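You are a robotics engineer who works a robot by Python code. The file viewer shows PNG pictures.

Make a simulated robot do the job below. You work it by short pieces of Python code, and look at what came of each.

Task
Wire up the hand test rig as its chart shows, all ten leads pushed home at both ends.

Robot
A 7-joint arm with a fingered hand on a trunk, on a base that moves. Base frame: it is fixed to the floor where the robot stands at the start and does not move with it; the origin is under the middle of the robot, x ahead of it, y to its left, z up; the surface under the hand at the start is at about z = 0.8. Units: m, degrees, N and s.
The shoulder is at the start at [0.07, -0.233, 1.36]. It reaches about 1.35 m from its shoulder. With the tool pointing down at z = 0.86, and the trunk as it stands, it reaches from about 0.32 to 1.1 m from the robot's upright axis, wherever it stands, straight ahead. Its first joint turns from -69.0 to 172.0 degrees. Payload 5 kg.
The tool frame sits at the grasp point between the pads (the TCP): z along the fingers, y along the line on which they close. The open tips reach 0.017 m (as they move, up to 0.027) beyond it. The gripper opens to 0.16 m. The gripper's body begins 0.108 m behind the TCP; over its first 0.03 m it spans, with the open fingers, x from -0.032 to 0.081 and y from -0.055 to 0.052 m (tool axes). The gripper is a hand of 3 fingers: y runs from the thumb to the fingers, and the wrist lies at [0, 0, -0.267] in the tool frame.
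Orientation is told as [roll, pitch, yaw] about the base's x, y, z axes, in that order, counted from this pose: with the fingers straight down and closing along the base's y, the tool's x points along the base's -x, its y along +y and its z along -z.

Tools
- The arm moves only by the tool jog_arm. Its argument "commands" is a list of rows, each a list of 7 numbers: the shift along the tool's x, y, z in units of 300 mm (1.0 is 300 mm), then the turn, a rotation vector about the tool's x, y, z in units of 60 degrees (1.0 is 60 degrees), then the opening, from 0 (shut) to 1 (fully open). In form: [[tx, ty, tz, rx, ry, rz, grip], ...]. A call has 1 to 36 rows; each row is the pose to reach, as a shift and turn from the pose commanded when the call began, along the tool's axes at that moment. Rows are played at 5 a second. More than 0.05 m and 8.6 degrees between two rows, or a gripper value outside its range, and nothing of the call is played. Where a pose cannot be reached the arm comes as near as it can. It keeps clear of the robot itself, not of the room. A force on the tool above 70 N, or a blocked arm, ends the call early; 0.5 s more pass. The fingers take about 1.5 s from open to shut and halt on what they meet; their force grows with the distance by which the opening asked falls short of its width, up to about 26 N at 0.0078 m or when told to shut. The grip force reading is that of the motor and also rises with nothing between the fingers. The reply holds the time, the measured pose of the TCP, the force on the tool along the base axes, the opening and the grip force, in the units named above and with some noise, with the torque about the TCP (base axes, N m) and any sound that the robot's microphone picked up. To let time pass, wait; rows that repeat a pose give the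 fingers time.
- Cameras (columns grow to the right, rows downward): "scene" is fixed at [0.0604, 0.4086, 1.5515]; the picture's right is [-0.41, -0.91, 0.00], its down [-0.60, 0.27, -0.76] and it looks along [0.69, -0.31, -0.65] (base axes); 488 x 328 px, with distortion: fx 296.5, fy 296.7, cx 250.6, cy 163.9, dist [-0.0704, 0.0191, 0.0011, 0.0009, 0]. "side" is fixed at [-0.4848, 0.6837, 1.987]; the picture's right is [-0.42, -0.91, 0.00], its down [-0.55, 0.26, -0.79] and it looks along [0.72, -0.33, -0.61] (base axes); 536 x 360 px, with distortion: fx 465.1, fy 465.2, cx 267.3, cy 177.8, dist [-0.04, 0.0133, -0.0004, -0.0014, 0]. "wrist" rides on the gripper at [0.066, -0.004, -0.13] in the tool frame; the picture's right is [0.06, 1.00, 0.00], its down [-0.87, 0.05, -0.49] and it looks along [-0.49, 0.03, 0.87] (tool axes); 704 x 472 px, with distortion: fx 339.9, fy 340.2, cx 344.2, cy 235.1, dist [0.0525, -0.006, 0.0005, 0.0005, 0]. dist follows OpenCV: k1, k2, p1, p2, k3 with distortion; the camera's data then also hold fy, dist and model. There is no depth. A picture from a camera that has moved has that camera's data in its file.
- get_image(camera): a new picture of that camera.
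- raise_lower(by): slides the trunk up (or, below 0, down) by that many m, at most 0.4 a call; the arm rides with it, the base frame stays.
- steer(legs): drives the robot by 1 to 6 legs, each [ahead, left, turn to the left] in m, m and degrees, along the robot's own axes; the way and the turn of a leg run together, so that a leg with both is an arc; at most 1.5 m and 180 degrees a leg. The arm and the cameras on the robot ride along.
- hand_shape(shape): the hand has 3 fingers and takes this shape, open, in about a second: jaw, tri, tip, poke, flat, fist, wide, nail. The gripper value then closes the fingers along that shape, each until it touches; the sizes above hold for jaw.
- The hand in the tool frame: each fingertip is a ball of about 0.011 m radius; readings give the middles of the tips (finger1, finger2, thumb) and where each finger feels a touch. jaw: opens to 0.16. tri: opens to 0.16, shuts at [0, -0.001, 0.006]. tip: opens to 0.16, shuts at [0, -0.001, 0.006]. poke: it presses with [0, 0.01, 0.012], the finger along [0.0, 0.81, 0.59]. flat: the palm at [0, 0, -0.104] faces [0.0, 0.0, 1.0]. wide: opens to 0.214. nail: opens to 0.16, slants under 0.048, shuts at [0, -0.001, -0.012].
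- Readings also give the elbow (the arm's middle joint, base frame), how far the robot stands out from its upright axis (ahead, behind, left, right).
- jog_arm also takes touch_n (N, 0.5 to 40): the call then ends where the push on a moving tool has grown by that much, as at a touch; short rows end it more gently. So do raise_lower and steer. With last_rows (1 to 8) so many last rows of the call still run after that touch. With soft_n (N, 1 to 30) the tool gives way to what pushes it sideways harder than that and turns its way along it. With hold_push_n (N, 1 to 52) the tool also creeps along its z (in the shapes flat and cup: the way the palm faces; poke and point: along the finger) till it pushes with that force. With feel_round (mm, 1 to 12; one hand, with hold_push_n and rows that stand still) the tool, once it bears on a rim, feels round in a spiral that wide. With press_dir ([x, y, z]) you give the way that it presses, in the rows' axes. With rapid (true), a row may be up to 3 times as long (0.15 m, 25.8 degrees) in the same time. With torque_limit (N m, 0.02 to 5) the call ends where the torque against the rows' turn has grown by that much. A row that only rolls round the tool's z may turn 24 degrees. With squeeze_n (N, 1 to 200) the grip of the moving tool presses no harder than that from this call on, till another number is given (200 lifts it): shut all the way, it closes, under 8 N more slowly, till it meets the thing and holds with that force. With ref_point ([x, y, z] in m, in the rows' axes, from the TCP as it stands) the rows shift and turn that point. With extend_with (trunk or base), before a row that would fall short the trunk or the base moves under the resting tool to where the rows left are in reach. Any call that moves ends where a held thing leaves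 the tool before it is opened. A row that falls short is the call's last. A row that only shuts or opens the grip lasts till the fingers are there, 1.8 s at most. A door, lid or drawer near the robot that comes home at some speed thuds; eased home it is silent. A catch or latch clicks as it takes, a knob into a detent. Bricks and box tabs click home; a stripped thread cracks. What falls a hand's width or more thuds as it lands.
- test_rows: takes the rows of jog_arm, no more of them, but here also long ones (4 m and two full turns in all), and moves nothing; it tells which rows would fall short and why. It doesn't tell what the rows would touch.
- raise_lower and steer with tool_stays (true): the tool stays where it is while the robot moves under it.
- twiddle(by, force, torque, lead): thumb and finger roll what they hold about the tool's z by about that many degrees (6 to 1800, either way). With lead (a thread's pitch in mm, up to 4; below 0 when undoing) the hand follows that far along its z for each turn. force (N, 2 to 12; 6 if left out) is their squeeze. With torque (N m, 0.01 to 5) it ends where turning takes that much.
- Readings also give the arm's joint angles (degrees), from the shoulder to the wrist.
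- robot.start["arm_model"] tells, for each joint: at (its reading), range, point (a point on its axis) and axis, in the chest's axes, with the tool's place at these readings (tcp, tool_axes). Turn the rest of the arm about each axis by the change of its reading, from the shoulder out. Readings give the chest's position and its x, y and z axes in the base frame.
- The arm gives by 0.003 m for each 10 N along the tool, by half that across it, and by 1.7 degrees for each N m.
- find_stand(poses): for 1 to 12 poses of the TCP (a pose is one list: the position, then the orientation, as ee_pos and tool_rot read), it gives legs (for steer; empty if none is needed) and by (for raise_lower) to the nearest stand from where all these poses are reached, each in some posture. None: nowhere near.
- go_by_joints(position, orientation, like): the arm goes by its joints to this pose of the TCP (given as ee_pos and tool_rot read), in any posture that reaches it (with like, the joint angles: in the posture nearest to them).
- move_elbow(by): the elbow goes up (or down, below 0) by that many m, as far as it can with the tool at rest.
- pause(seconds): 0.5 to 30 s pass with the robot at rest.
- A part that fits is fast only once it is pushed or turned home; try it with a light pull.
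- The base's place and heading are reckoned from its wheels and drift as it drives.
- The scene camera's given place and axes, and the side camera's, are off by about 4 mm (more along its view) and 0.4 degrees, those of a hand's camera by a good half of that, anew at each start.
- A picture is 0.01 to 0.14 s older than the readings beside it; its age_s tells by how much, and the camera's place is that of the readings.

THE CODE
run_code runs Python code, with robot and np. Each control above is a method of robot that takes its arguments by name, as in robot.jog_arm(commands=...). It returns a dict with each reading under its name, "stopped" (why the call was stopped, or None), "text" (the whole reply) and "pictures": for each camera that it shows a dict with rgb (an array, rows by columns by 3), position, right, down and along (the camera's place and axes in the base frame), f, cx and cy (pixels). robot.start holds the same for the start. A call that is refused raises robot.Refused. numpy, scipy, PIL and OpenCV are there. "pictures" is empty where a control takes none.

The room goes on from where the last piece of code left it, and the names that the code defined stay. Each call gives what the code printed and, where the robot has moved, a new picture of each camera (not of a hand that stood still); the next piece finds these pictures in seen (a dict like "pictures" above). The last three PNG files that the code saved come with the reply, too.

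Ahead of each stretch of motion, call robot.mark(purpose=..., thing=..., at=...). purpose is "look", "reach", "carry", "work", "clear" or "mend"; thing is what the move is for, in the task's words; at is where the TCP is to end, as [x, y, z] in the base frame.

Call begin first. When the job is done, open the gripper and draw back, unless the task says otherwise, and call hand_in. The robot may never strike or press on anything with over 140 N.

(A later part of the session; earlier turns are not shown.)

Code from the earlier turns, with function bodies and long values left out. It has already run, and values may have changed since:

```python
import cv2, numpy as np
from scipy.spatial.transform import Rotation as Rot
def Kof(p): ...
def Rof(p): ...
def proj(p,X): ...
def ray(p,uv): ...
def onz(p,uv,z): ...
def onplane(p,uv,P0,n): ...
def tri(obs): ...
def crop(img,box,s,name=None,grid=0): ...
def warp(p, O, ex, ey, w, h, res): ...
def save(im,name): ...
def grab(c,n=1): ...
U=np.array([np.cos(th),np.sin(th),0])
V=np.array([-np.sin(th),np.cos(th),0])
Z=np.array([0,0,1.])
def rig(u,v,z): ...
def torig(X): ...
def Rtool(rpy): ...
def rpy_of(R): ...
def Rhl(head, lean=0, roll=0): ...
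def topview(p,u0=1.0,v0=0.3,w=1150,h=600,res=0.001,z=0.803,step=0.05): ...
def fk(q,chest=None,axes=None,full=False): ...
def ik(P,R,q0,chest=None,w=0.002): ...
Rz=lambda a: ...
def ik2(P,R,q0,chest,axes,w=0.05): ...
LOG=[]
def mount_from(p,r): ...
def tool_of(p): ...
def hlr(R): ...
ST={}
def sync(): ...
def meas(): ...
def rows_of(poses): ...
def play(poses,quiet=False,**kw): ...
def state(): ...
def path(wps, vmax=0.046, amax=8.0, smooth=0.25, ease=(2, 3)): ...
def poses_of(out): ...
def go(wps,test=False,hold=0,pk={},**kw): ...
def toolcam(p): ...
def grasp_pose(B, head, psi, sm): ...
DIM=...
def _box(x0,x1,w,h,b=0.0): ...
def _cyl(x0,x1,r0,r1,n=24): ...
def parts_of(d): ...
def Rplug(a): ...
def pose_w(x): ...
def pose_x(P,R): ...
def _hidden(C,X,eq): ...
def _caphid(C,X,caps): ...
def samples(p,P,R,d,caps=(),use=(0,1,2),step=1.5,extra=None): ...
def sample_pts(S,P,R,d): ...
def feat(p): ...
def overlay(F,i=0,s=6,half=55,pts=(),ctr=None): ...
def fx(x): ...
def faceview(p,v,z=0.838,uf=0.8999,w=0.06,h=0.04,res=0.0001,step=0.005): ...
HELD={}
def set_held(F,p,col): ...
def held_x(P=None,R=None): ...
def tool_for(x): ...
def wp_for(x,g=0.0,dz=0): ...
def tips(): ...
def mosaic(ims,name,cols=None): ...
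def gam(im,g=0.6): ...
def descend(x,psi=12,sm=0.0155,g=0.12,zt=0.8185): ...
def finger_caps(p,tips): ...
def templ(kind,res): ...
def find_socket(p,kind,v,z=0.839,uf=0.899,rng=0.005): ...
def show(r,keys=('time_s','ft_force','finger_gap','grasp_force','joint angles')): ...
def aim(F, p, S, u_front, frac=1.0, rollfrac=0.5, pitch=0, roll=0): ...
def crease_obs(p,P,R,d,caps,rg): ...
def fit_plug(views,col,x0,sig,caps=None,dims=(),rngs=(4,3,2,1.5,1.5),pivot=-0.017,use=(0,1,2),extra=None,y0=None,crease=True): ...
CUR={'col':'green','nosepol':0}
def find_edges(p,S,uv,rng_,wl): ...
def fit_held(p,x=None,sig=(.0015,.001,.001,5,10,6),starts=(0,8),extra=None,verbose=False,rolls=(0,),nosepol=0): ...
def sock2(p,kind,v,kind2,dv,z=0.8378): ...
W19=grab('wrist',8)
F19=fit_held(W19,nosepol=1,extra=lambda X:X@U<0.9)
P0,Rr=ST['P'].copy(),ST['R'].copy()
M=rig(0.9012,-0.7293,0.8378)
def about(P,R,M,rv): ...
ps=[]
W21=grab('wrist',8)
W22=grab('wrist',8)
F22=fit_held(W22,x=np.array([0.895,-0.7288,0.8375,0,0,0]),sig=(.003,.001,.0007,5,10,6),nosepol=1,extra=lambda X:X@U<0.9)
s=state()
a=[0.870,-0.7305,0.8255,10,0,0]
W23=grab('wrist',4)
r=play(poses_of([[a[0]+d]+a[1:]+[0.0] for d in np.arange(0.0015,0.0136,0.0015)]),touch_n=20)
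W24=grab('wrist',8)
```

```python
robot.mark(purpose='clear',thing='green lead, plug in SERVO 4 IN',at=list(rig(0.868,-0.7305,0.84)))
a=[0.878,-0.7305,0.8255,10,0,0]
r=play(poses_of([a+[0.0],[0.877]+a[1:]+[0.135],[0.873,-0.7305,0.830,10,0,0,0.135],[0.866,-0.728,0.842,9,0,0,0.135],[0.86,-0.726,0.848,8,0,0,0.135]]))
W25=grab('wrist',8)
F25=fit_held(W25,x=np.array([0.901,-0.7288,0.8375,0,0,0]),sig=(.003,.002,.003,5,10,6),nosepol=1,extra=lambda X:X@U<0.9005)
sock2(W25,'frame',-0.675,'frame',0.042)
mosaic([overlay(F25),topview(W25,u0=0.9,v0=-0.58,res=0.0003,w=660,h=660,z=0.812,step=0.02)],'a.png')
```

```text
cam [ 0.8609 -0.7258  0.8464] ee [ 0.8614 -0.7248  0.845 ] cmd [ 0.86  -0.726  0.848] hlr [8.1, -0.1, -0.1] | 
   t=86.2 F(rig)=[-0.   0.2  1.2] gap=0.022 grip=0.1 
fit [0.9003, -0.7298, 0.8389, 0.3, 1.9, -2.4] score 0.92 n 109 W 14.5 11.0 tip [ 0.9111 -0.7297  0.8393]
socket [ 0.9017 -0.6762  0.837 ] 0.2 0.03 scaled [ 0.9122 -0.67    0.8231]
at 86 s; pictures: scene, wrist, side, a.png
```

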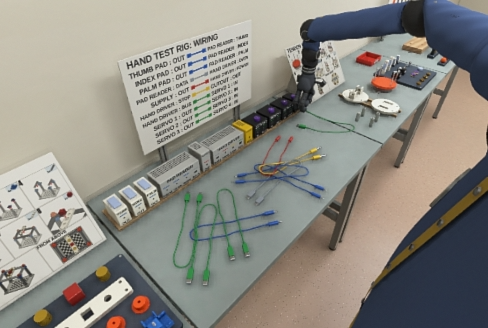

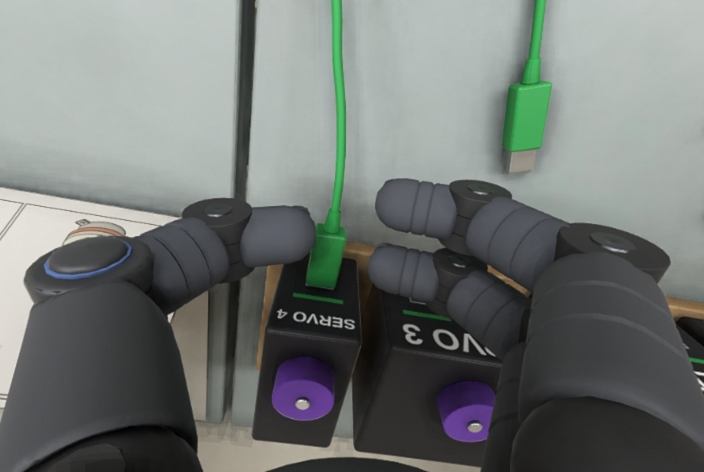

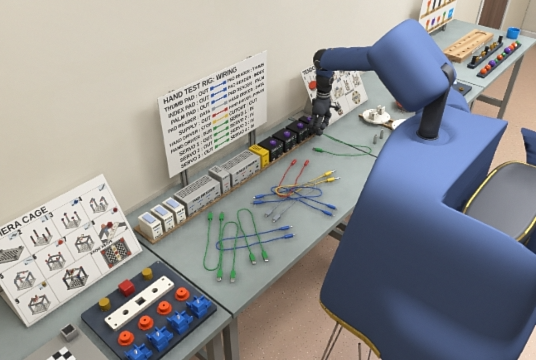

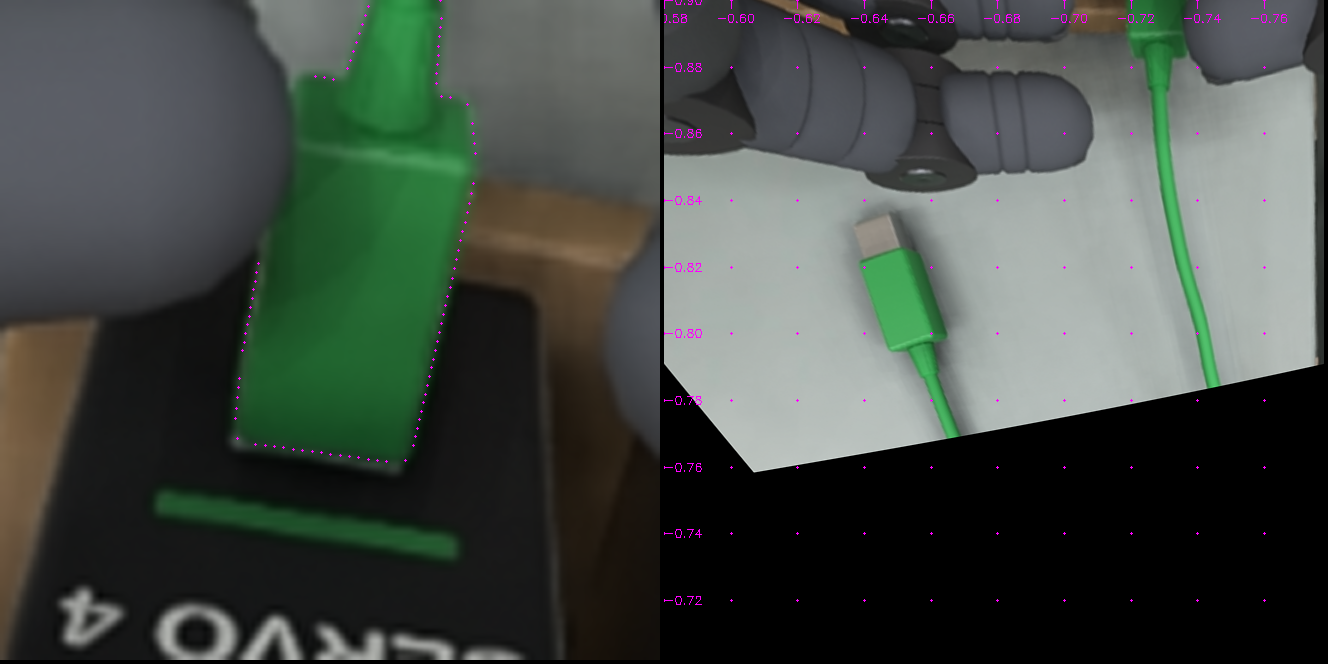

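```python
lib10=r'''
SH={'shape':'nail'}
def finger_caps(p,tips):
    P,R=tool_of(p); caps=[]
    for i,t in enumerate(tips):
        s=1 if i<2 else -1
        if SH['shape']=='nail':
            t=np.array([(0.015,-0.015,0)[i],t[1],-0.0125]); d=t+np.array([0,s*0.024,-0.006]); pp=np.array([t[0],s*0.063,-0.06])
        else:
            t=np.array([(0.015,-0.015,0)[i],t[1],0.0055]); d=t+(np.array([0,0.0186,-0.016]) if i<2 else np.array([0,-0.011,-0.023])); pp=d+np.array([0,s*0.017,-0.036])
        caps+=[(P+R@t,P+R@d,0.0113 if i<2 else 0.013),(P+R@d,P+R@pp,0.0135 if i<2 else 0.015)]
    return caps
def shape(n):
    r=robot.hand_shape(shape=n); SH['shape']=n; ST['g']=1.0; ST['r']=r; return r
def fit_lying(p,col,u,v,head,rngs=(8,6,4,2,2)):
    CUR['col']=col; d=DIM[col]; z=0.8008+(0.006 if col=='green' else d.get('H',d['W'])/2)
    F=fit_plug([p],col,[u,v,z,head,0,0],[.004,.004,.0003,8,1,1],caps=[finger_caps(p,tips())],rngs=rngs)
    print('lying',fx(F['x']),'score %.2f n %d'%(F['score'],F['n'])); return F
def grasp_pose2(x,psi,s2,w):
    # tool pose (u,v,heading) with the front finger s2 behind the body's front, plug of width w
    h=np.radians(x[3]); f=np.array([np.cos(h),np.sin(h)]); l=np.array([-np.sin(h),np.cos(h)]); ps=np.radians(psi)
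    D=(w+0.020-0.015*np.sin(ps))/np.cos(ps); y2=D/2-0.0008
    F2=np.array(x[:2])-s2*f+(w/2+0.0093)*l
    t=h+ps; tx=-np.array([np.cos(t),np.sin(t)]); ty=np.array([-np.sin(t),np.cos(t)])
    return F2+0.015*tx-y2*ty, x[3]+psi
def offs():
    # commanded minus measured, from both readings
    P,R=meas(); return torig(ST['P'])-0.5*(torig(P)+torig(ST['r']['ee_pos'])-torig(R@EE))
EE=np.zeros(3)
'''
open('lib10.py','w').write(lib10); exec(lib10)
ds=np.array([R.T@(np.array(e)-P) for e,rot,P,R,_,_ in LOG]); print(len(ds),np.round(ds.mean(0)*1000,2),np.round(ds.std(0)*1000,2)); EE=ds.mean(0)
Fl=fit_lying(W25,'green',0.8235,-0.6465,18)
G,h=grasp_pose2(Fl['x'],3,0.004,0.014); print(G,h)
robot.mark(purpose='reach',thing='green lead, plug for SERVO 3 OUT',at=list(rig(*G,0.82)))
r=go([[0.835,-0.70,0.862,14,0,0,0.135],[*G,0.856,h,0,0,0.135]],quiet=True)
shape('tip')
r=go([[*G,0.842,h,0,0,0.135]],hold=3)
W26=grab('wrist',4)
Fl=fit_lying(W26,'green',*Fl['x'][[0,1,3]])
mosaic([overlay(Fl)],'a.png')
```

```text
11 [-1.25  0.39  0.17] [0.83 0.69 0.87]
lying [0.8239, -0.6447, 0.8069, 18.8, 0.1, -0.5] score 0.87 n 200
[ 0.8067666  -0.65085936] 21.754702664130527
cam [ 0.8067 -0.6485  0.8437] ee [ 0.8071 -0.6491  0.8411] cmd [ 0.8068 -0.6509  0.842 ] hlr [21.6, -0.1, 0.0] | 
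   t=92.5 F(rig)=[-0.4 -0.2 -0.3] gap=0.0218 grip=0.0 > mean force: [0.1, 0.19, -0.2]
lying [0.8279, -0.6375, 0.8068, 26.9, -0.1, 0.0] score 0.11 n 147
at 93 s; pictures: scene, wrist, side, a.png
```

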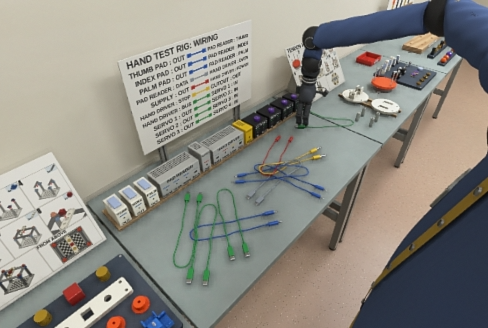

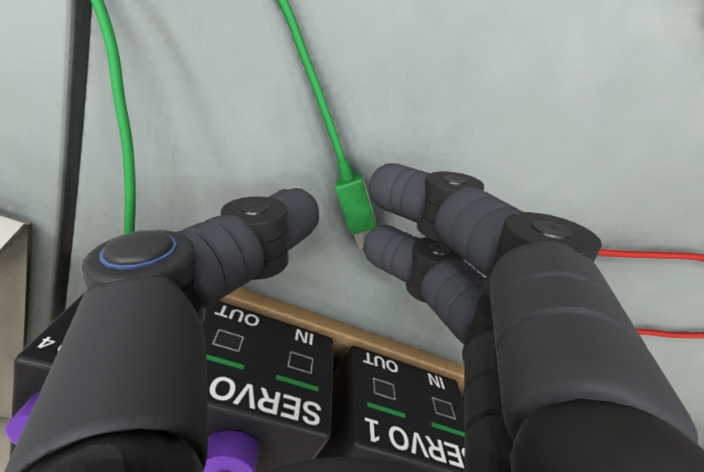

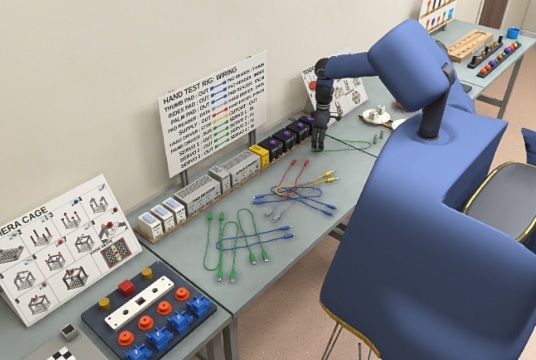

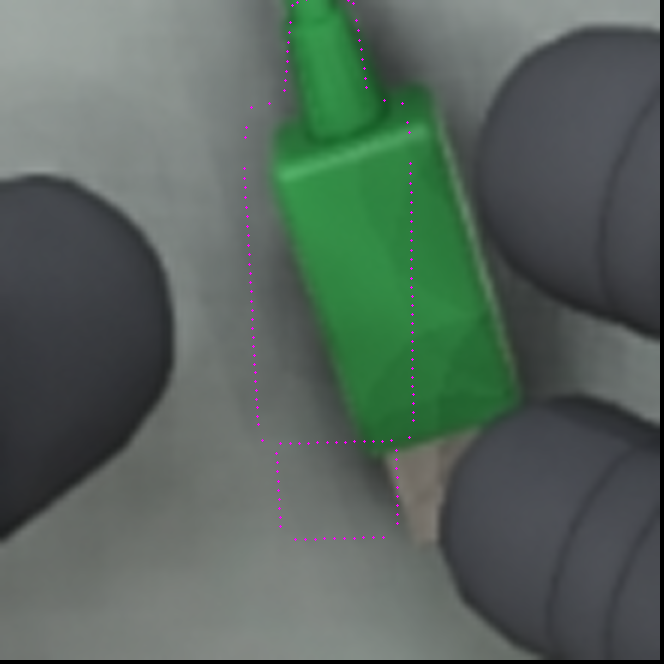

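```python
lib11=r'''
def colmask(im,col):
    lab=cv2.cvtColor((np.asarray(im,np.float32)/255).clip(0,1),cv2.COLOR_RGB2Lab); a,b=lab[...,1],lab[...,2]
    if col=='green': m=(-a-8)/14
    elif col=='blue': m=(-b-10)/18
    elif col=='red': m=(a-10)/20
    elif col=='yellow': m=(b-15)/25*(a<25)
    else: m=(-b+0.6*a+0.5)/4*(lab[...,0]>45)*(b>-16)
    return np.clip(m,0,1).astype(np.float32)
def search_plug(p,col,u,v,rad=0.03,heads=None):
    d=DIM[col]; res=0.0007; n=int((rad+0.045)/res); z=0.8008+d.get('H',d['W'])*0.7
    M=colmask(warp(p,rig(u+n*res,v+n*res,z),-V,-U,2*n+1,2*n+1,res),col); k=int(0.04/res); j,i=np.mgrid[-k:k+1,-k:k+1]; du=-j*res; dv=-i*res; best=None
    for h in (np.arange(-180,180,6) if heads is None else heads):
        c,s=np.cos(np.radians(h)),np.sin(np.radians(h)); x=du*c+dv*s-d['L']/2; y=-du*s+dv*c
        body=(x<0)&(x>-d['L'])&(abs(y)<d['W']/2); rel=(x<=-d['L'])&(x>-d['L']-0.018)&(abs(y)<0.0025)
        ring=(x<0.009)&(x>-d['L']-0.014)&(abs(y)<d['W']/2+0.007)&~((x<0.001)&(x>-d['L']-0.002)&(abs(y)<d['W']/2+0.002))&~((x<=-d['L'])&(abs(y)<0.005))
        T=(body/body.sum()+0.35*rel/rel.sum()-0.9*ring/ring.sum()).astype(np.float32)
        C=cv2.matchTemplate(M,T,cv2.TM_CCORR); jj,ii=np.unravel_index(np.argmax(C),C.shape)
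        if best is None or C.max()>best[0]: best=(float(C.max()),u+(n-jj-k)*res+c*d['L']/2,v+(n-ii-k)*res+s*d['L']/2,h)
    return best
def locate(p,col,u,v,rad=0.025,head=None,span=60):
    b=search_plug(p,col,u,v,rad,None if head is None else np.arange(head-span,head+span+1,5)); print('search',np.round(b,3))
    return fit_lying(p,col,*b[1:],rngs=(5,4,3,2,2))
'''
open('lib11.py','w').write(lib11); exec(lib11)
Fl=locate(W26,'green',0.815,-0.64)
W27=grab('wrist',4); Fl=locate(W27,'green',0.815,-0.64)
sc=grab('scene',4)
mosaic([overlay(Fl),topview(sc,u0=0.93,v0=-0.45,res=0.0007,w=560,h=660)],'a.png')
```

```text
search [ 1.328  0.824 -0.628 42.   ]
lying [0.823, -0.6293, 0.8072, 42.4, 1.0, 0.7] score 0.87 n 129
search [ 1.328  0.824 -0.628 42.   ]
lying [0.823, -0.6293, 0.8072, 42.4, 1.0, 0.7] score 0.86 n 129
at 93 s; pictures: a.png
```

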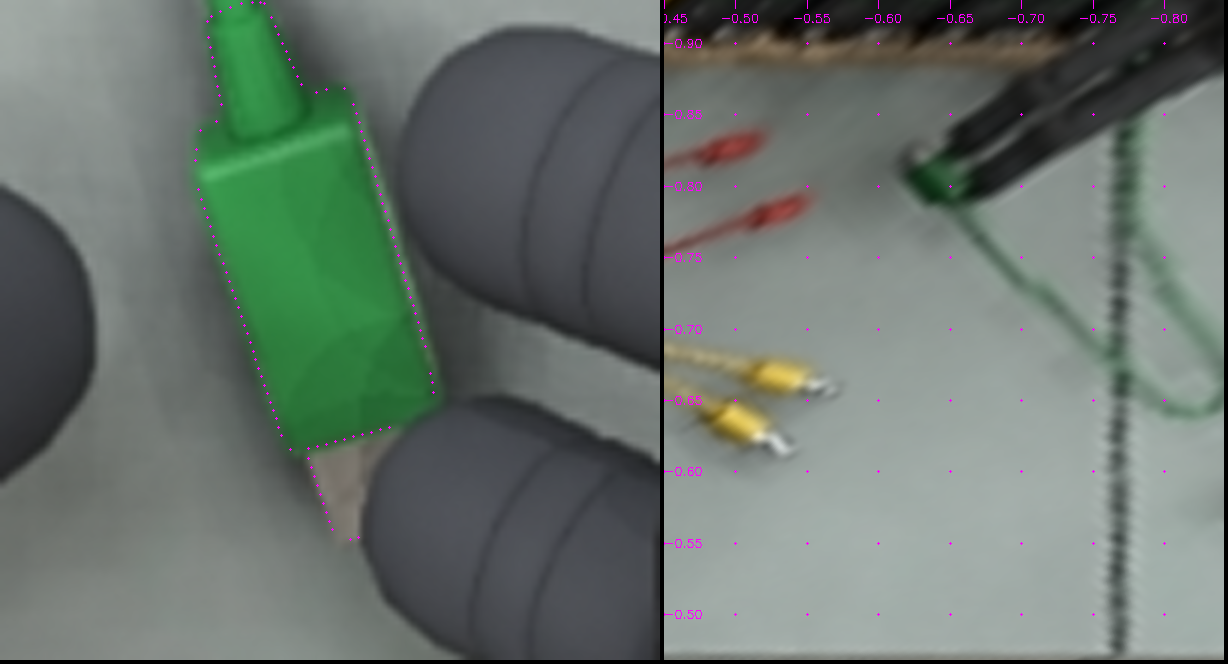

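```python
lib12=r'''
SOCK={'S4in':(-0.7290,'frame'),'S3out':(-0.6753,'frame'),'S3in':(-0.6335,'frame'),'S1out':(-0.5797,'frame'),'S1in':(-0.5378,'frame'),'S2out':(-0.484,'frame'),'S2in':(-0.442,'frame')}
UF,ZS=0.9010,0.8385
def socket_in(p,name,rng=0.004):
    v,kind=SOCK[name]; P,R=tool_of(p); e=0.5*(P-(np.array(ST['r']['ee_pos'])-R@EE))
    uv,c,X=find_socket(p,kind,v,z=ZS,uf=UF,rng=rng); C=np.array(p['position']); d=ray(p,uv); X0=rig(UF,X[1],ZS)+e
    S=torig(C+d*((X0-C)@d)); print('socket',name,np.round(S,4),'match %.2f'%c); return S,c
def descend2(x,psi,s2,w,g,zt,roll=0):
    G,h=grasp_pose2(x,psi,s2,w); s=state(); h+=360*np.round((s[3]-h)/360)
    Gc=G+(torig(ST['P'])-torig(meas()[0]))[:2]; oz=offs()[2]
    go([[*Gc,zt+oz+0.016,h,0,roll,g],[*Gc,zt+oz+0.006,h,0,roll,g]],pk=dict(vmax=0.012,amax=8,ease=(0,1)),quiet=True)
    return go([[*Gc,zt+oz-0.005,h,0,roll,g]],pk=dict(vmax=0.004,ease=(0,0)),touch_n=2.5)
def inhand(): return [np.round(HELD['R'].T@(np.array(t)-HELD['p'])*1000,1).tolist() for t in tips()]
'''
open('lib12.py','w').write(lib12); exec(lib12)
r=descend2(Fl['x'],3,0.004,0.014,0.135,0.819)
r=play([(ST['P'],ST['R'],0.0)]*2,squeeze_n=4,hold_push_n=3)
W28=grab('wrist',3); CUR['col']='green'
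F28=fit_plug([W28],'green',Fl['x'],[.003,.003,.0006,5,2,3],caps=[finger_caps(W28,tips())],rngs=(6,4,3,2,2)); print(fx(F28['x']),F28['score'])
set_held(F28,W28,'green'); print(inhand())
v=SOCK['S3out'][0]
robot.mark(purpose='carry',thing='green lead, plug for SERVO 3 OUT',at=list(tool_for([0.881,v,ZS,0,0,0])[0]))
s=state()
r=go([[s[0]+0.002,s[1],s[2]+0.026,s[3]-5,0,0,0],wp_for([0.86,v,ZS+0.002,3,0,0]),wp_for([0.881,v,ZS,0,0,0])],pk=dict(vmax=0.02,ease=(1,1)))
W29=grab('wrist',3)
F29=fit_held(W29,nosepol=1); print(fx(held_x()))
S,c=socket_in(W29,'S3out')
mosaic([overlay(F28),overlay(F29)],'a.png')
```

```text
cam [ 0.809  -0.6418  0.8193] ee [ 0.8103 -0.6418  0.8187] cmd [ 0.809  -0.6418  0.8193] hlr [45.2, -0.1, 0.2] | stopped in row 3: the force on the tool changed by as much as was aske
   t=94.8 F(rig)=[-0.7 -0.1  1. ] gap=0.0222 grip=0.1 > touch: [-, -, [0.0007, -0.0259, 0.0191]]
cam [ 0.8087 -0.642   0.8191] ee [ 0.81   -0.6418  0.8186] cmd [ 0.8087 -0.642   0.8191] hlr [45.2, -0.1, 0.2] | 
   t=96.5 F(rig)=[ 0.6 -1.2  2.6] gap=0.0113 grip=4.0 > mean force: [0.82, -0.79, 3.06] > touch: [[0.0113, 0.0084, 0.0071], [-0.0152, 0.0071, 0.0073], [0.0004, -0.0118, 0.0117]]
[0.8219, -0.6301, 0.8069, 41.6, 0.4, -2.5] 0.9048688511715551
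[[-34.7, 15.6, 7.6], [-3.5, 16.0, 7.5], [-16.0, -17.6, 6.9]]
cam [ 0.8633 -0.6768  0.8498] ee [ 0.8641 -0.6759  0.849 ] cmd [ 0.8633 -0.676   0.8508] hlr [3.9, -0.4, 2.4] | 
   t=98.3 F(rig)=[ 0.3  0.4 -0.1] gap=0.0114 grip=3.3 > touch: [[0.0116, 0.0089, 0.0064], [-0.0151, 0.0073, 0.0069], [-0.0008, -0.0068, 0.0072]]
fit [0.8813, -0.6758, 0.8371, 0.7, 0.4, 1.8] score 0.87 n 124 W 14.2 11.3 tip [ 0.8921 -0.6757  0.8372]
[0.881, -0.6761, 0.8375, 0.3, -0.0, -0.2]
socket S3out [ 0.9008 -0.6749  0.8386] match 0.86
at 98 s; pictures: scene, wrist, side, a.png
```

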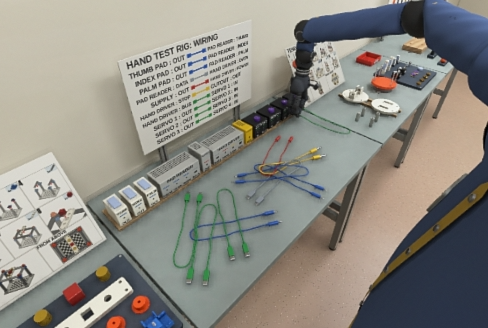

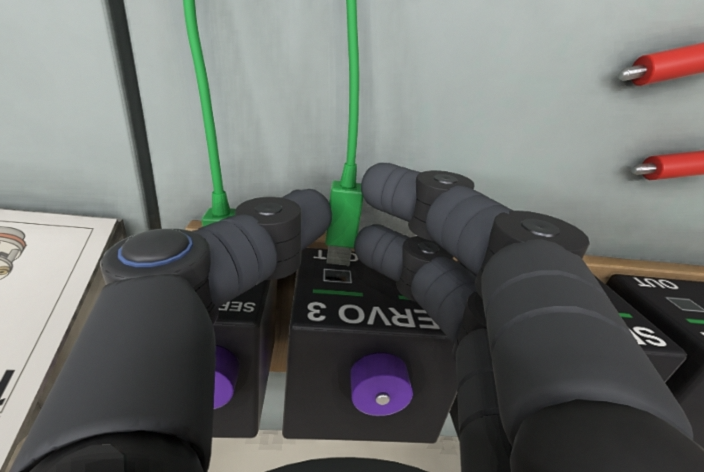

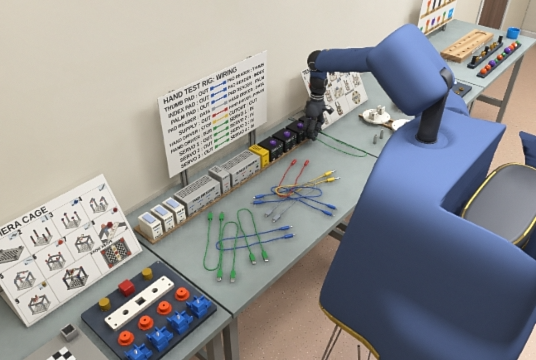

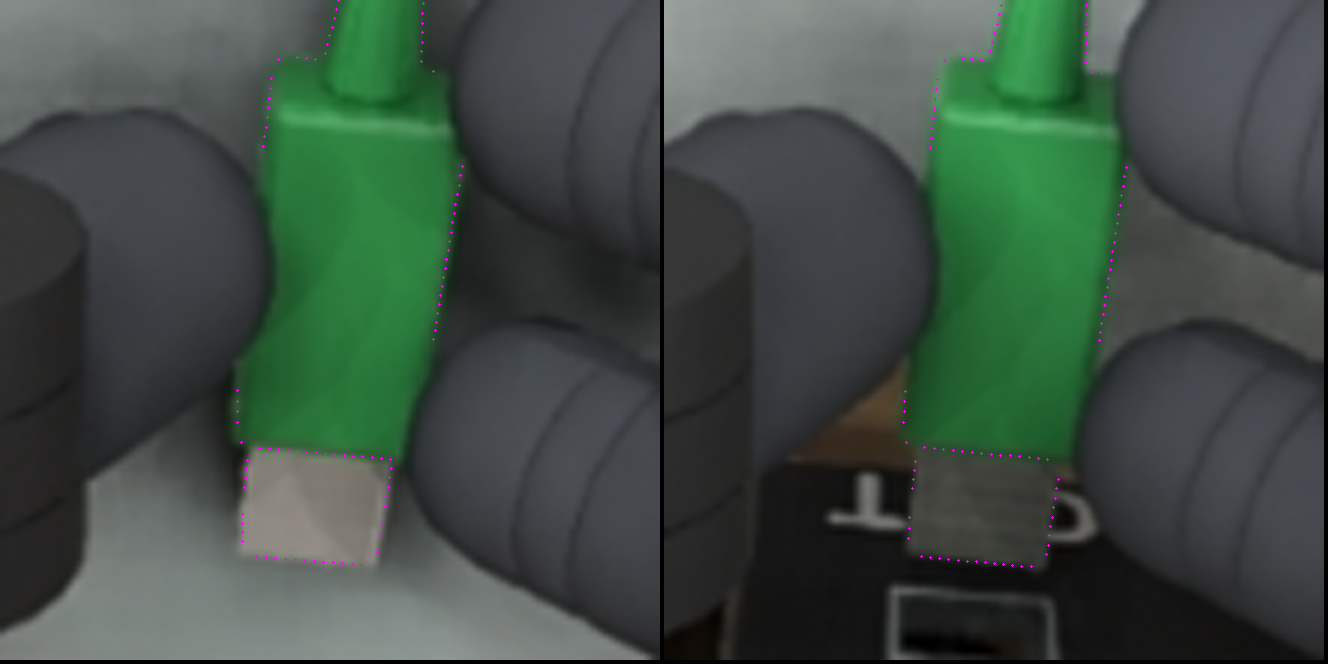

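```python
set_held(F29,W29,'green')
ps=[aim(F29,W29,S,u)+(0.0,) for u in (0.883,0.8855,0.888,0.890,0.892,0.894,0.8955)]
robot.mark(purpose='work',thing='green lead, plug into SERVO 3 OUT',at=list(ps[-1][0]))
r=play(ps,touch_n=5)
W30=grab('wrist',4)
F30=fit_held(W30,nosepol=1,extra=lambda X:X@U<0.899); print(fx(held_x()))
mosaic([overlay(F30),gam(faceview(W30,v,z=0.836,uf=UF,h=0.03,w=0.028,res=0.00005,step=0.002),0.5)],'a.png')
```

```text
cam [ 0.8754 -0.6751  0.8512] ee [ 0.8764 -0.676   0.8508] cmd [ 0.8754 -0.6751  0.8512] hlr [3.2, -0.8, 1.4] | stopped in row 7: the force on the tool changed by as much as was aske
   t=100.5 F(rig)=[-2.7 -0.5 -0.1] gap=0.0114 grip=3.6 > touch: [[0.0144, 0.007, 0.0103], [-0.0174, 0.0086, 0.0054], [-0.0014, -0.007, 0.0082]]
fit [0.8905, -0.6749, 0.8381, 0.6, 1.4, 0.5] score 0.74 n 106 W 14.3 12.4 tip [ 0.9013 -0.6747  0.8384]
[0.8933, -0.6745, 0.8384, 0.0, 0.1, 0.7]
at 101 s; pictures: scene, wrist, side, a.png
```

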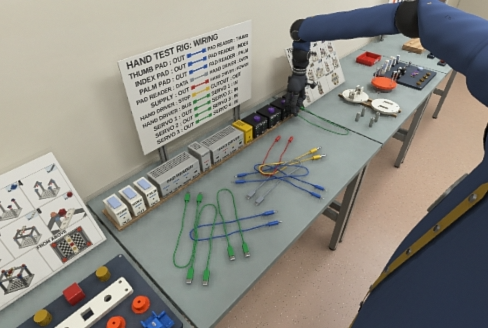

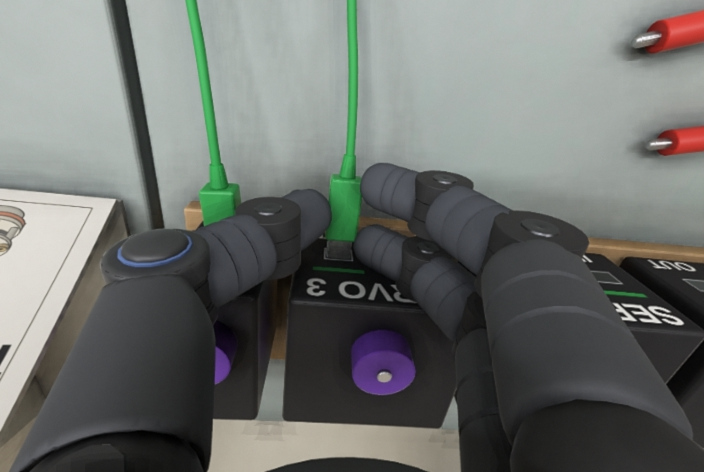

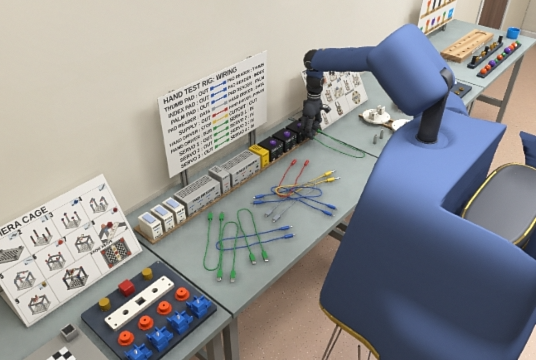

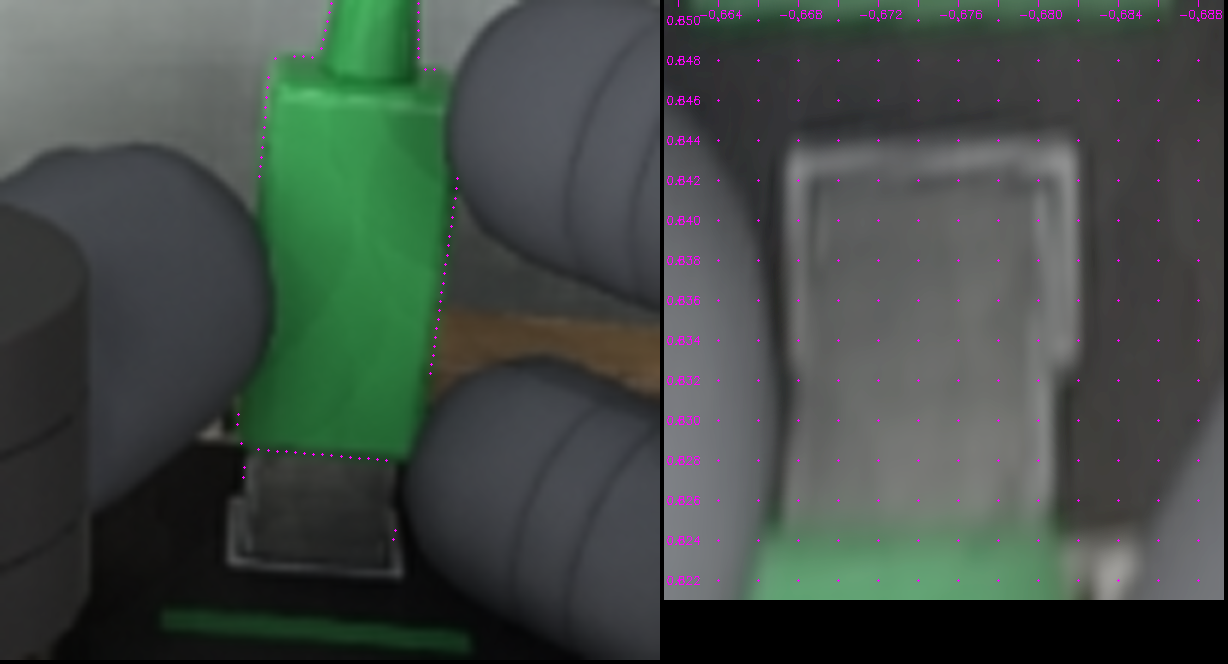

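```python
P0,Rr=ST['P'].copy(),ST['R'].copy()
r=play([(P0-0.0005*U,Rr,0.0),(P0-0.001*U,Rr,0.0),(P0-0.003*U,Rr,0.0),(P0-0.005*U,Rr,0.0)],squeeze_n=1.5)
W31=grab('wrist',4)
F31=fit_held(W31,x=F30['x']-[0.002,0,0,0,0,0],sig=(.003,.001,.001,5,10,6),nosepol=1); print(fx(held_x()))
mosaic([overlay(F31),gam(faceview(W31,v,z=0.836,uf=UF,h=0.03,w=0.028,res=0.00005,step=0.002),0.5)],'a.png')
```

```text
cam [ 0.8715 -0.6762  0.8508] ee [ 0.8726 -0.6759  0.8514] cmd [ 0.8704 -0.6751  0.8512] hlr [3.1, -0.8, 1.5] | 
   t=101.6 F(rig)=[-0.1  0.   1. ] gap=0.0111 grip=1.7 
fit [0.8891, -0.6751, 0.8411, 4.3, 10.5, 2.5] score 0.24 n 134 W 14.2 10.6 tip [ 0.8997 -0.6744  0.8431]
[0.8893, -0.6756, 0.8378, -0.1, 0.1, 0.8]
at 102 s; pictures: scene, wrist, side, a.png
```

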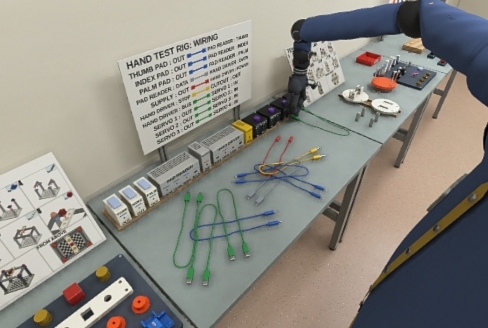

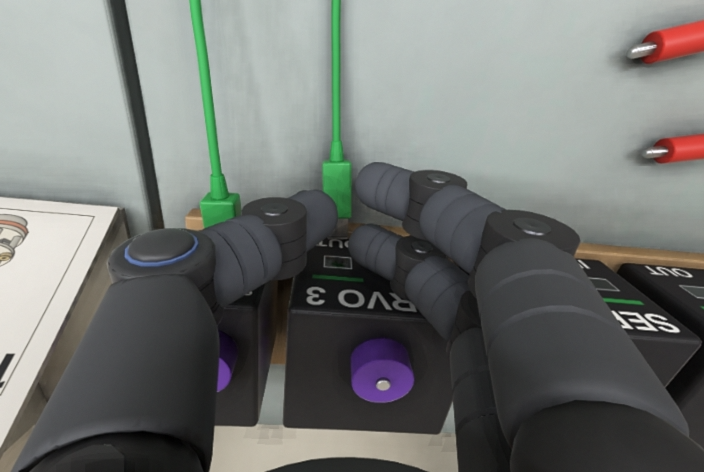

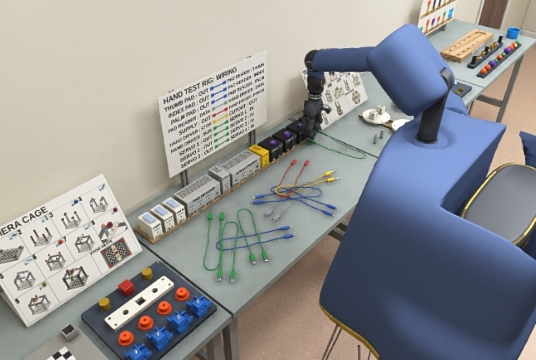

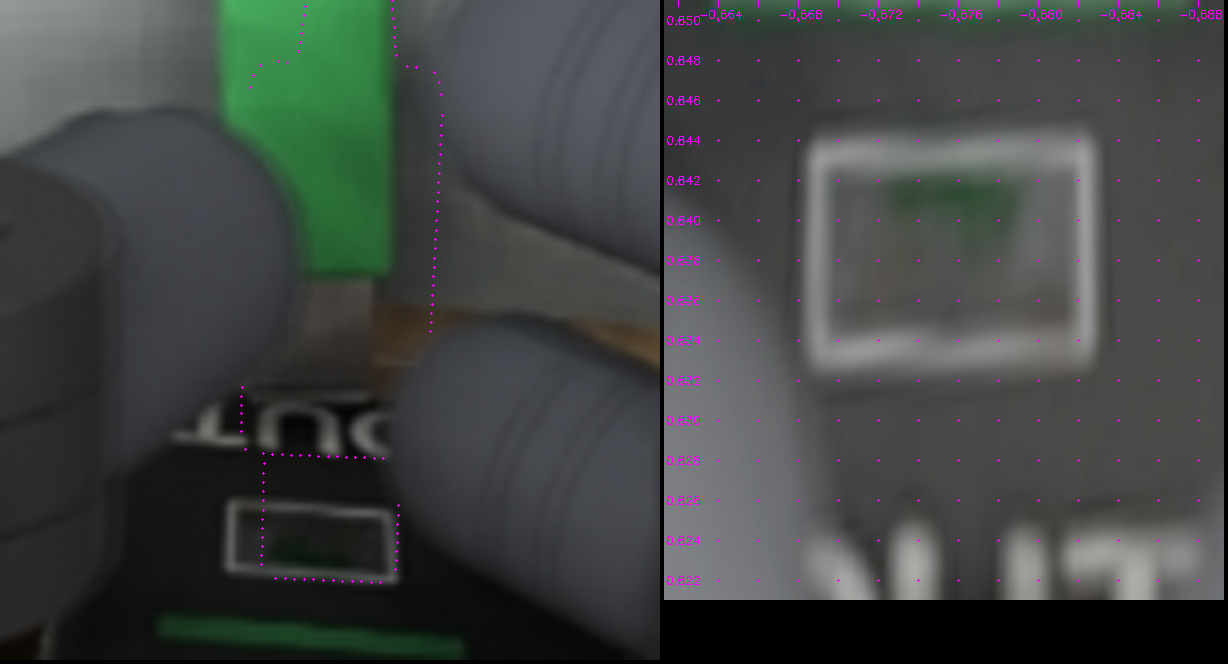

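```python
W32=grab('wrist',4); CUR['col']='green'
Fs=[fit_plug([W32],'green',[0.888,vv,0.8145,hh,17,0],[.004,.004,.002,8,4,3],caps=[finger_caps(W32,[[0,.009],[0,.009],[0,-.009]])],rngs=(8,6,4,2,2)) for vv in(-0.678,) for hh in(0,5)]
F32=max(Fs,key=lambda F:F['score']); print(fx(F32['x']),F32['score'])
mosaic([overlay(F32)],'a.png')
```

```text
[0.8866, -0.678, 0.8149, 5.3, 17.7, 1.4] 0.8841756437087797
at 102 s; pictures: a.png
```

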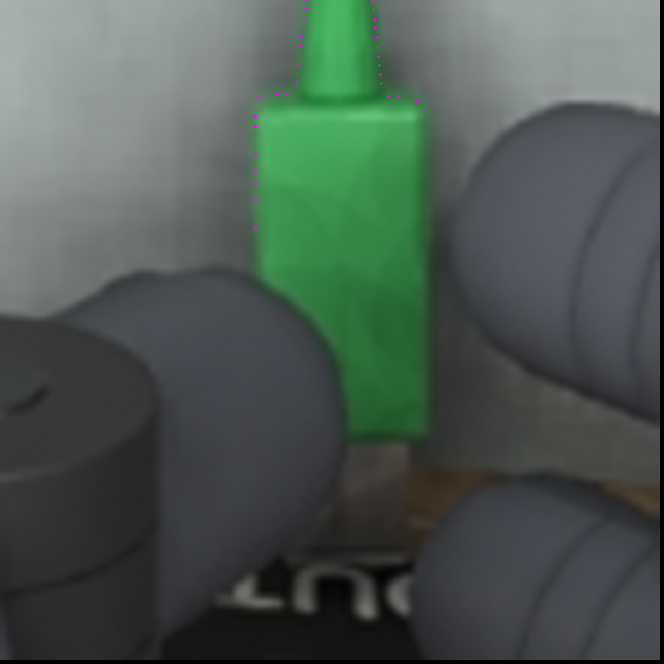

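```python
G,h=grasp_pose2(F32['x'],12,0.0125,0.014); Gc=G+offs()[:2]+[0,0.001]; print(Gc,h)
robot.mark(purpose='mend',thing='green lead, plug that slipped onto the ledge',at=list(rig(Gc[0]-0.025,Gc[1]+0.01,0.821)))
r=go([[Gc[0]+0.002,Gc[1],0.846,h,0,0,0.12],[*Gc,0.832,h,0,0,0.12]],quiet=True,pk=dict(vmax=0.01,amax=5,ease=(0,0)))
r=go([[*Gc,0.8205,h,0,0,0.12]],pk=dict(vmax=0.004,ease=(0,0)),touch_n=2.5)
s=state()
r=play(poses_of([[*s[:6],0.0]]*2),squeeze_n=3)
r=go([[s[0]-0.028,s[1]+0.012,s[2],h+3,0,0,0.0]],pk=dict(vmax=0.008,ease=(1,1)))
s=state()
r=play(poses_of([[*s[:6],0.135],[s[0]+0.002,s[1],s[2]+0.004,s[3]-4,0,0,0.135],[s[0]+0.004,s[1],s[2]+0.010,s[3]-8,0,0,0.135]]))
W33=grab('wrist',4)
Fl=locate(W33,'green',0.845,-0.668,head=8)
mosaic([overlay(Fl)],'a.png')
```

```text
[ 0.86181146 -0.67956737] 17.300313133746045
cam [ 0.8623 -0.6785  0.832 ] ee [ 0.8637 -0.6784  0.8298] cmd [ 0.8623 -0.6785  0.832 ] hlr [17.2, -0.0, 0.2] | stopped in row 2: the force on the tool changed by as much as was aske
   t=104.5 F(rig)=[0.4 1.1 0.5] gap=0.0179 grip=0.0 > touch: [-, -, [0.0025, -0.046, -0.0129]]
cam [ 0.8618 -0.679   0.832 ] ee [ 0.8635 -0.6784  0.8301] cmd [ 0.8623 -0.6785  0.832 ] hlr [17.2, 0.1, 0.4] | 
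   t=106.2 F(rig)=[-1.4  1.   1.7] gap=0.0001 grip=3.1 > mean force: [-0.61, 0.39, 0.61] > touch: [-, [-0.0155, 0.0029, 0.0143], [-0.0068, -0.0099, 0.0164]]
cam [ 0.8335 -0.667   0.8315] ee [ 0.8336 -0.6656  0.8304] cmd [ 0.8343 -0.6665  0.832 ] hlr [20.2, 0.0, 0.3] | 
   t=107.5 F(rig)=[ 0.9  0.4 -0.8] gap=0.0001 grip=2.6 > touch: [-, [-0.0084, 0.0031, 0.0177], [-0.0051, -0.0085, 0.0155]]
cam [ 0.8378 -0.6669  0.8407] ee [ 0.8379 -0.6675  0.8407] cmd [ 0.8383 -0.6665  0.842 ] hlr [12.0, 0.2, 0.1] | 
   t=109.2 F(rig)=[-0.5  0.1  0.4] gap=0.022 grip=0.1 
search [ 1.33   0.86  -0.663  8.   ]
lying [0.8591, -0.6638, 0.8071, 6.9, 0.8, -1.3] score 0.89 n 151
at 109 s; pictures: scene, wrist, side, a.png
```

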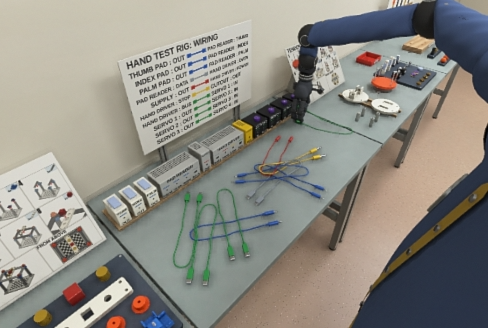

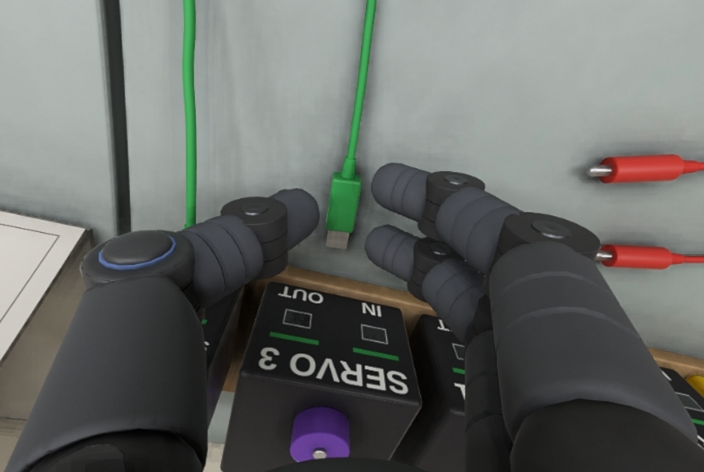

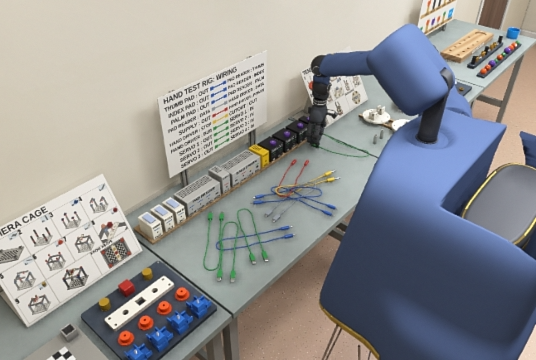

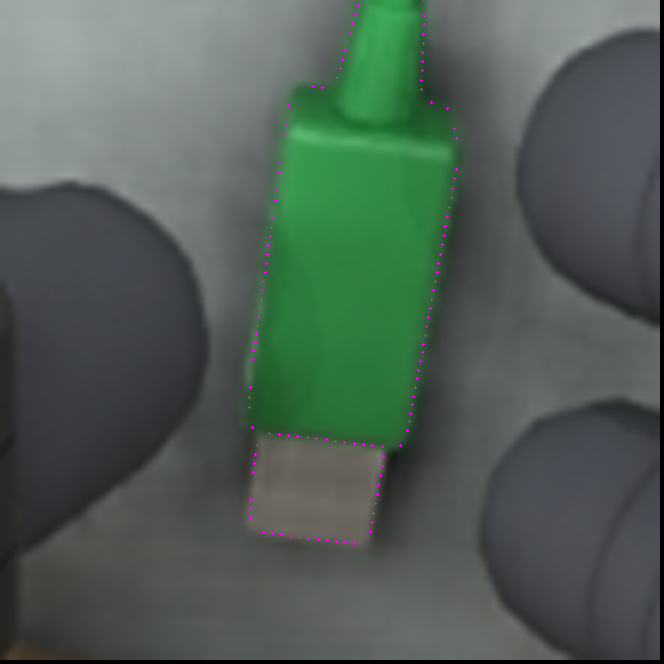

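```python
lib13=r'''
class Halt(Exception): pass
def pick(Fl,col,psi,s2,g,sq,roll=0):
    zt=0.819 if SH['shape']!='nail' else 0.7996
    w={'green':0.014,'grey':0.020}.get(col,DIM[col]['W'])
    r=descend2(Fl['x'],psi,s2,w,g,zt,roll)
    z=0.5*(meas()[0][2]+r['ee_pos'][2])
    if z>zt+0.0028: raise Halt('stopped high')
    r=play([(ST['P'],ST['R'],0.0)]*2,squeeze_n=sq,hold_push_n=3)
    W=grab('wrist',3); CUR['col']=col
    F=fit_plug([W],col,Fl['x'],[.003,.003,.0005,5,2,3],caps=[finger_caps(W,tips())],rngs=(6,4,3,2,2))
    set_held(F,W,col); print('grasped',fx(F['x']),'score %.2f'%F['score'],inhand()); F['W']=W
    return F
'''
open('lib13.py','w').write(lib13); exec(lib13)
robot.mark(purpose='mend',thing='green lead, plug for SERVO 3 OUT',at=list(rig(0.84,-0.666,0.819)))
Fg=pick(Fl,'green',4,0.0055,0.135,5)
robot.mark(purpose='carry',thing='green lead, plug for SERVO 3 OUT',at=list(tool_for([0.881,v,ZS,0,0,0])[0]))
s=state()
r=go([[s[0],s[1],s[2]+0.028,s[3]-2,0,0,0],wp_for([0.881,v,ZS+0.0005,0,0,0])],pk=dict(vmax=0.015,ease=(1,1)))
W34=grab('wrist',3)
F34=fit_held(W34,nosepol=1); print(fx(held_x()))
S,c=socket_in(W34,'S3out')
mosaic([overlay(Fg),overlay(F34)],'a.png')
```

```text
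cam [ 0.8413 -0.6674  0.8186] ee [ 0.8417 -0.6672  0.8193] cmd [ 0.8413 -0.6674  0.8186] hlr [10.9, 0.1, 0.4] | stopped in row 3: the force on the tool changed by as much as was aske
   t=111.7 F(rig)=[-0.3  0.3 -0.5] gap=0.0224 grip=0.0 
cam [ 0.8411 -0.6672  0.8187] ee [ 0.8414 -0.6671  0.8193] cmd [ 0.8411 -0.6672  0.8187] hlr [10.9, 0.1, 0.3] | 
   t=112.9 F(rig)=[0.4 0.  2.7] gap=0.0117 grip=4.8 > mean force: [0.46, -0.39, 2.3] > touch: [[0.0106, 0.0075, 0.0059], [-0.0148, 0.0063, 0.0064], [0.001, -0.012, 0.0113]]
grasped [0.86, -0.6654, 0.807, 7.4, 0.4, -2.0] score 0.89 [[-35.3, 15.7, 6.0], [-4.9, 16.5, 6.1], [-18.3, -17.1, 5.8]]
cam [ 0.8594 -0.6759  0.85  ] ee [ 0.861  -0.6749  0.8498] cmd [ 0.8621 -0.675   0.8509] hlr [3.6, -0.2, 2.6] | 
   t=114.3 F(rig)=[-0.6 -0.5  0.2] gap=0.0114 grip=4.9 > touch: [[0.0101, 0.0067, 0.0072], [-0.015, 0.0058, 0.0054], [-0.0012, -0.0078, 0.0069]]
fit [0.8786, -0.676, 0.838, 0.2, 1.2, 1.1] score 0.90 n 120 W 14.1 11.2 tip [ 0.8894 -0.676   0.8382]
[0.8783, -0.6761, 0.8381, 0.0, -0.0, 0.3]
socket S3out [ 0.9    -0.6753  0.838 ] match 0.91
at 114 s; pictures: scene, wrist, side, a.png
```

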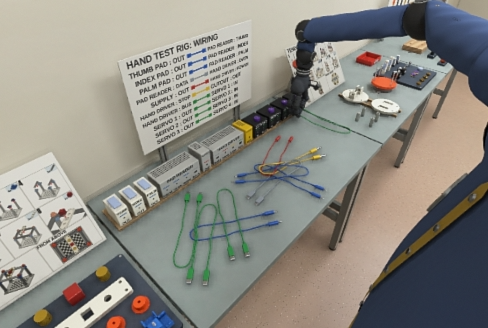

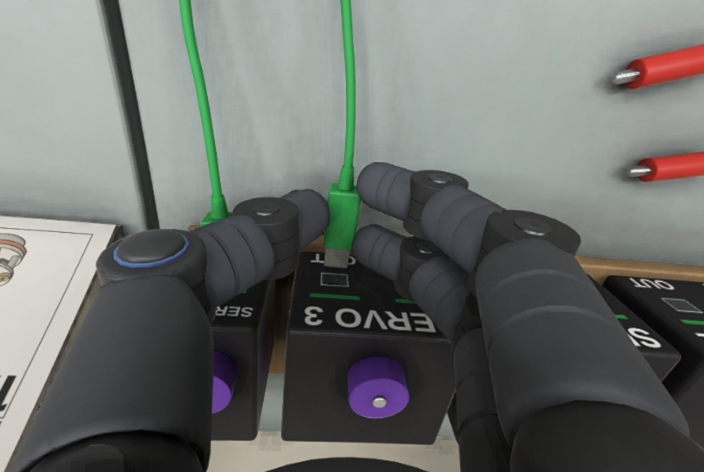

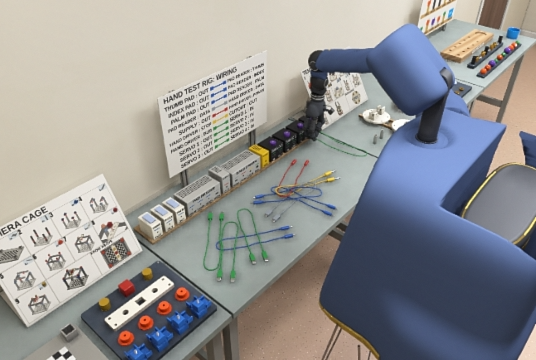

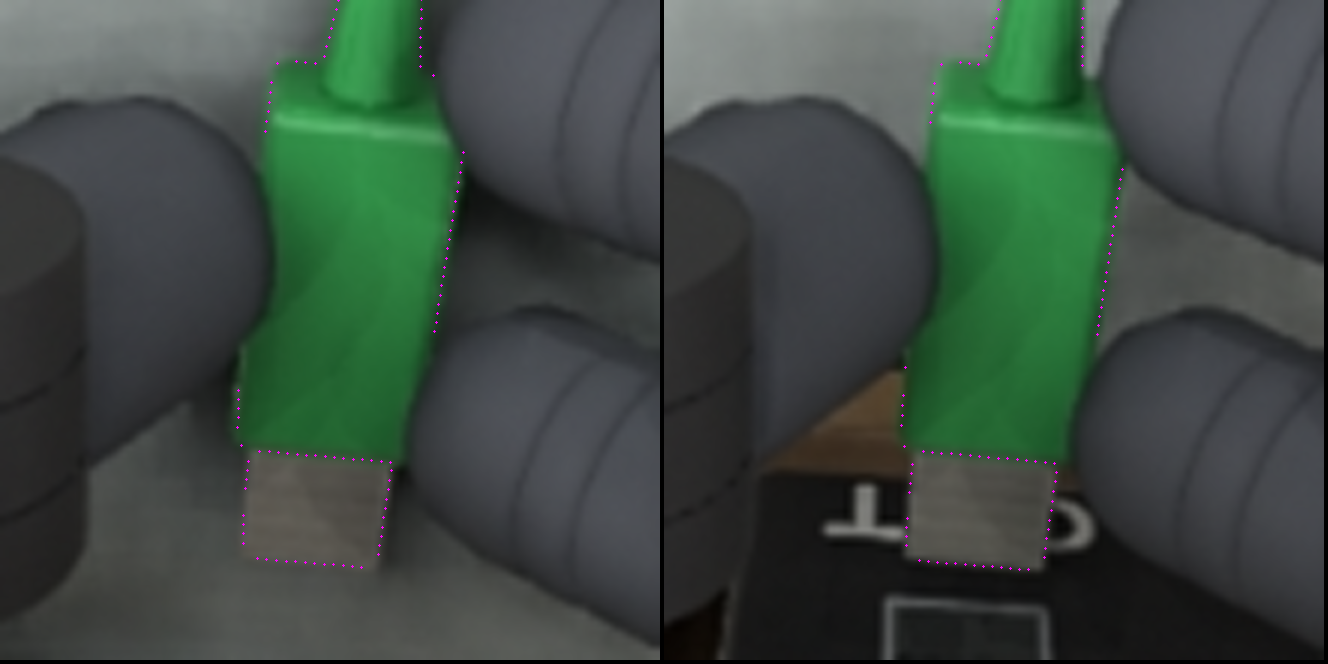

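```python
set_held(F34,W34,'green')
A=lambda u:aim(F34,W34,S,S[0]+u)+(0.0,)
p1=[A(u) for u in (-0.018,-0.0145,-0.012)]; p2=[A(u) for u in (-0.012,-0.0105,-0.009,-0.0075,-0.006,-0.0045,-0.003)]
robot.mark(purpose='work',thing='green lead, plug into SERVO 3 OUT',at=list(p2[-2][0]))
r=play(p1,touch_n=3)
W35=grab('wrist',1)
r=play(p2,touch_n=11,squeeze_n=14)
W36=grab('wrist',4)
F35=fit_held(W35,nosepol=1,extra=lambda X:X@U<0.899)
F36=fit_held(W36,nosepol=1,extra=lambda X:X@U<0.899); print(fx(held_x()))
mosaic([overlay(F36),gam(faceview(W36,v,z=0.836,uf=UF,h=0.03,w=0.028,res=0.00005,step=0.002),0.5)],'a.png')
```

```text
cam [ 0.87   -0.674   0.8511] ee [ 0.8706 -0.6736  0.8501] cmd [ 0.87   -0.674   0.8511] hlr [3.4, -1.2, 1.7] | stopped in row 3: the force on the tool changed by as much as was aske
   t=115.7 F(rig)=[-3.4 -0.5  0. ] gap=0.0114 grip=4.9 > touch: [[0.0106, 0.008, 0.0082], [-0.0143, 0.0054, 0.0055], [-0.0002, -0.0074, 0.0074]]
cam [ 0.8749 -0.6734  0.8521] ee [ 0.8761 -0.6735  0.8511] cmd [ 0.8749 -0.6734  0.8521] hlr [3.7, -1.4, 1.8] | stopped in row 7: the force on the tool changed by as much as was aske
   t=117.8 F(rig)=[-5.4 -2.1  1.5] gap=0.0114 grip=14.0 > touch: [[0.0094, 0.0085, 0.0078], [-0.0149, 0.0074, 0.0062], [-0.0007, -0.0072, 0.0061]]
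fit [0.8895, -0.6748, 0.84, -1.8, 5.3, 0.9] score 0.80 n 101 W 14.3 11.9 tip [ 0.9002 -0.6752  0.841 ]
fit [0.8943, -0.6739, 0.8411, -2.7, 4.0, -0.7] score 0.91 n 79 W 14.2 12.7 tip [ 0.9051 -0.6744  0.8418]
[0.8938, -0.6737, 0.8397, 0.4, 0.0, 0.2]
at 118 s; pictures: scene, wrist, side, a.png
```

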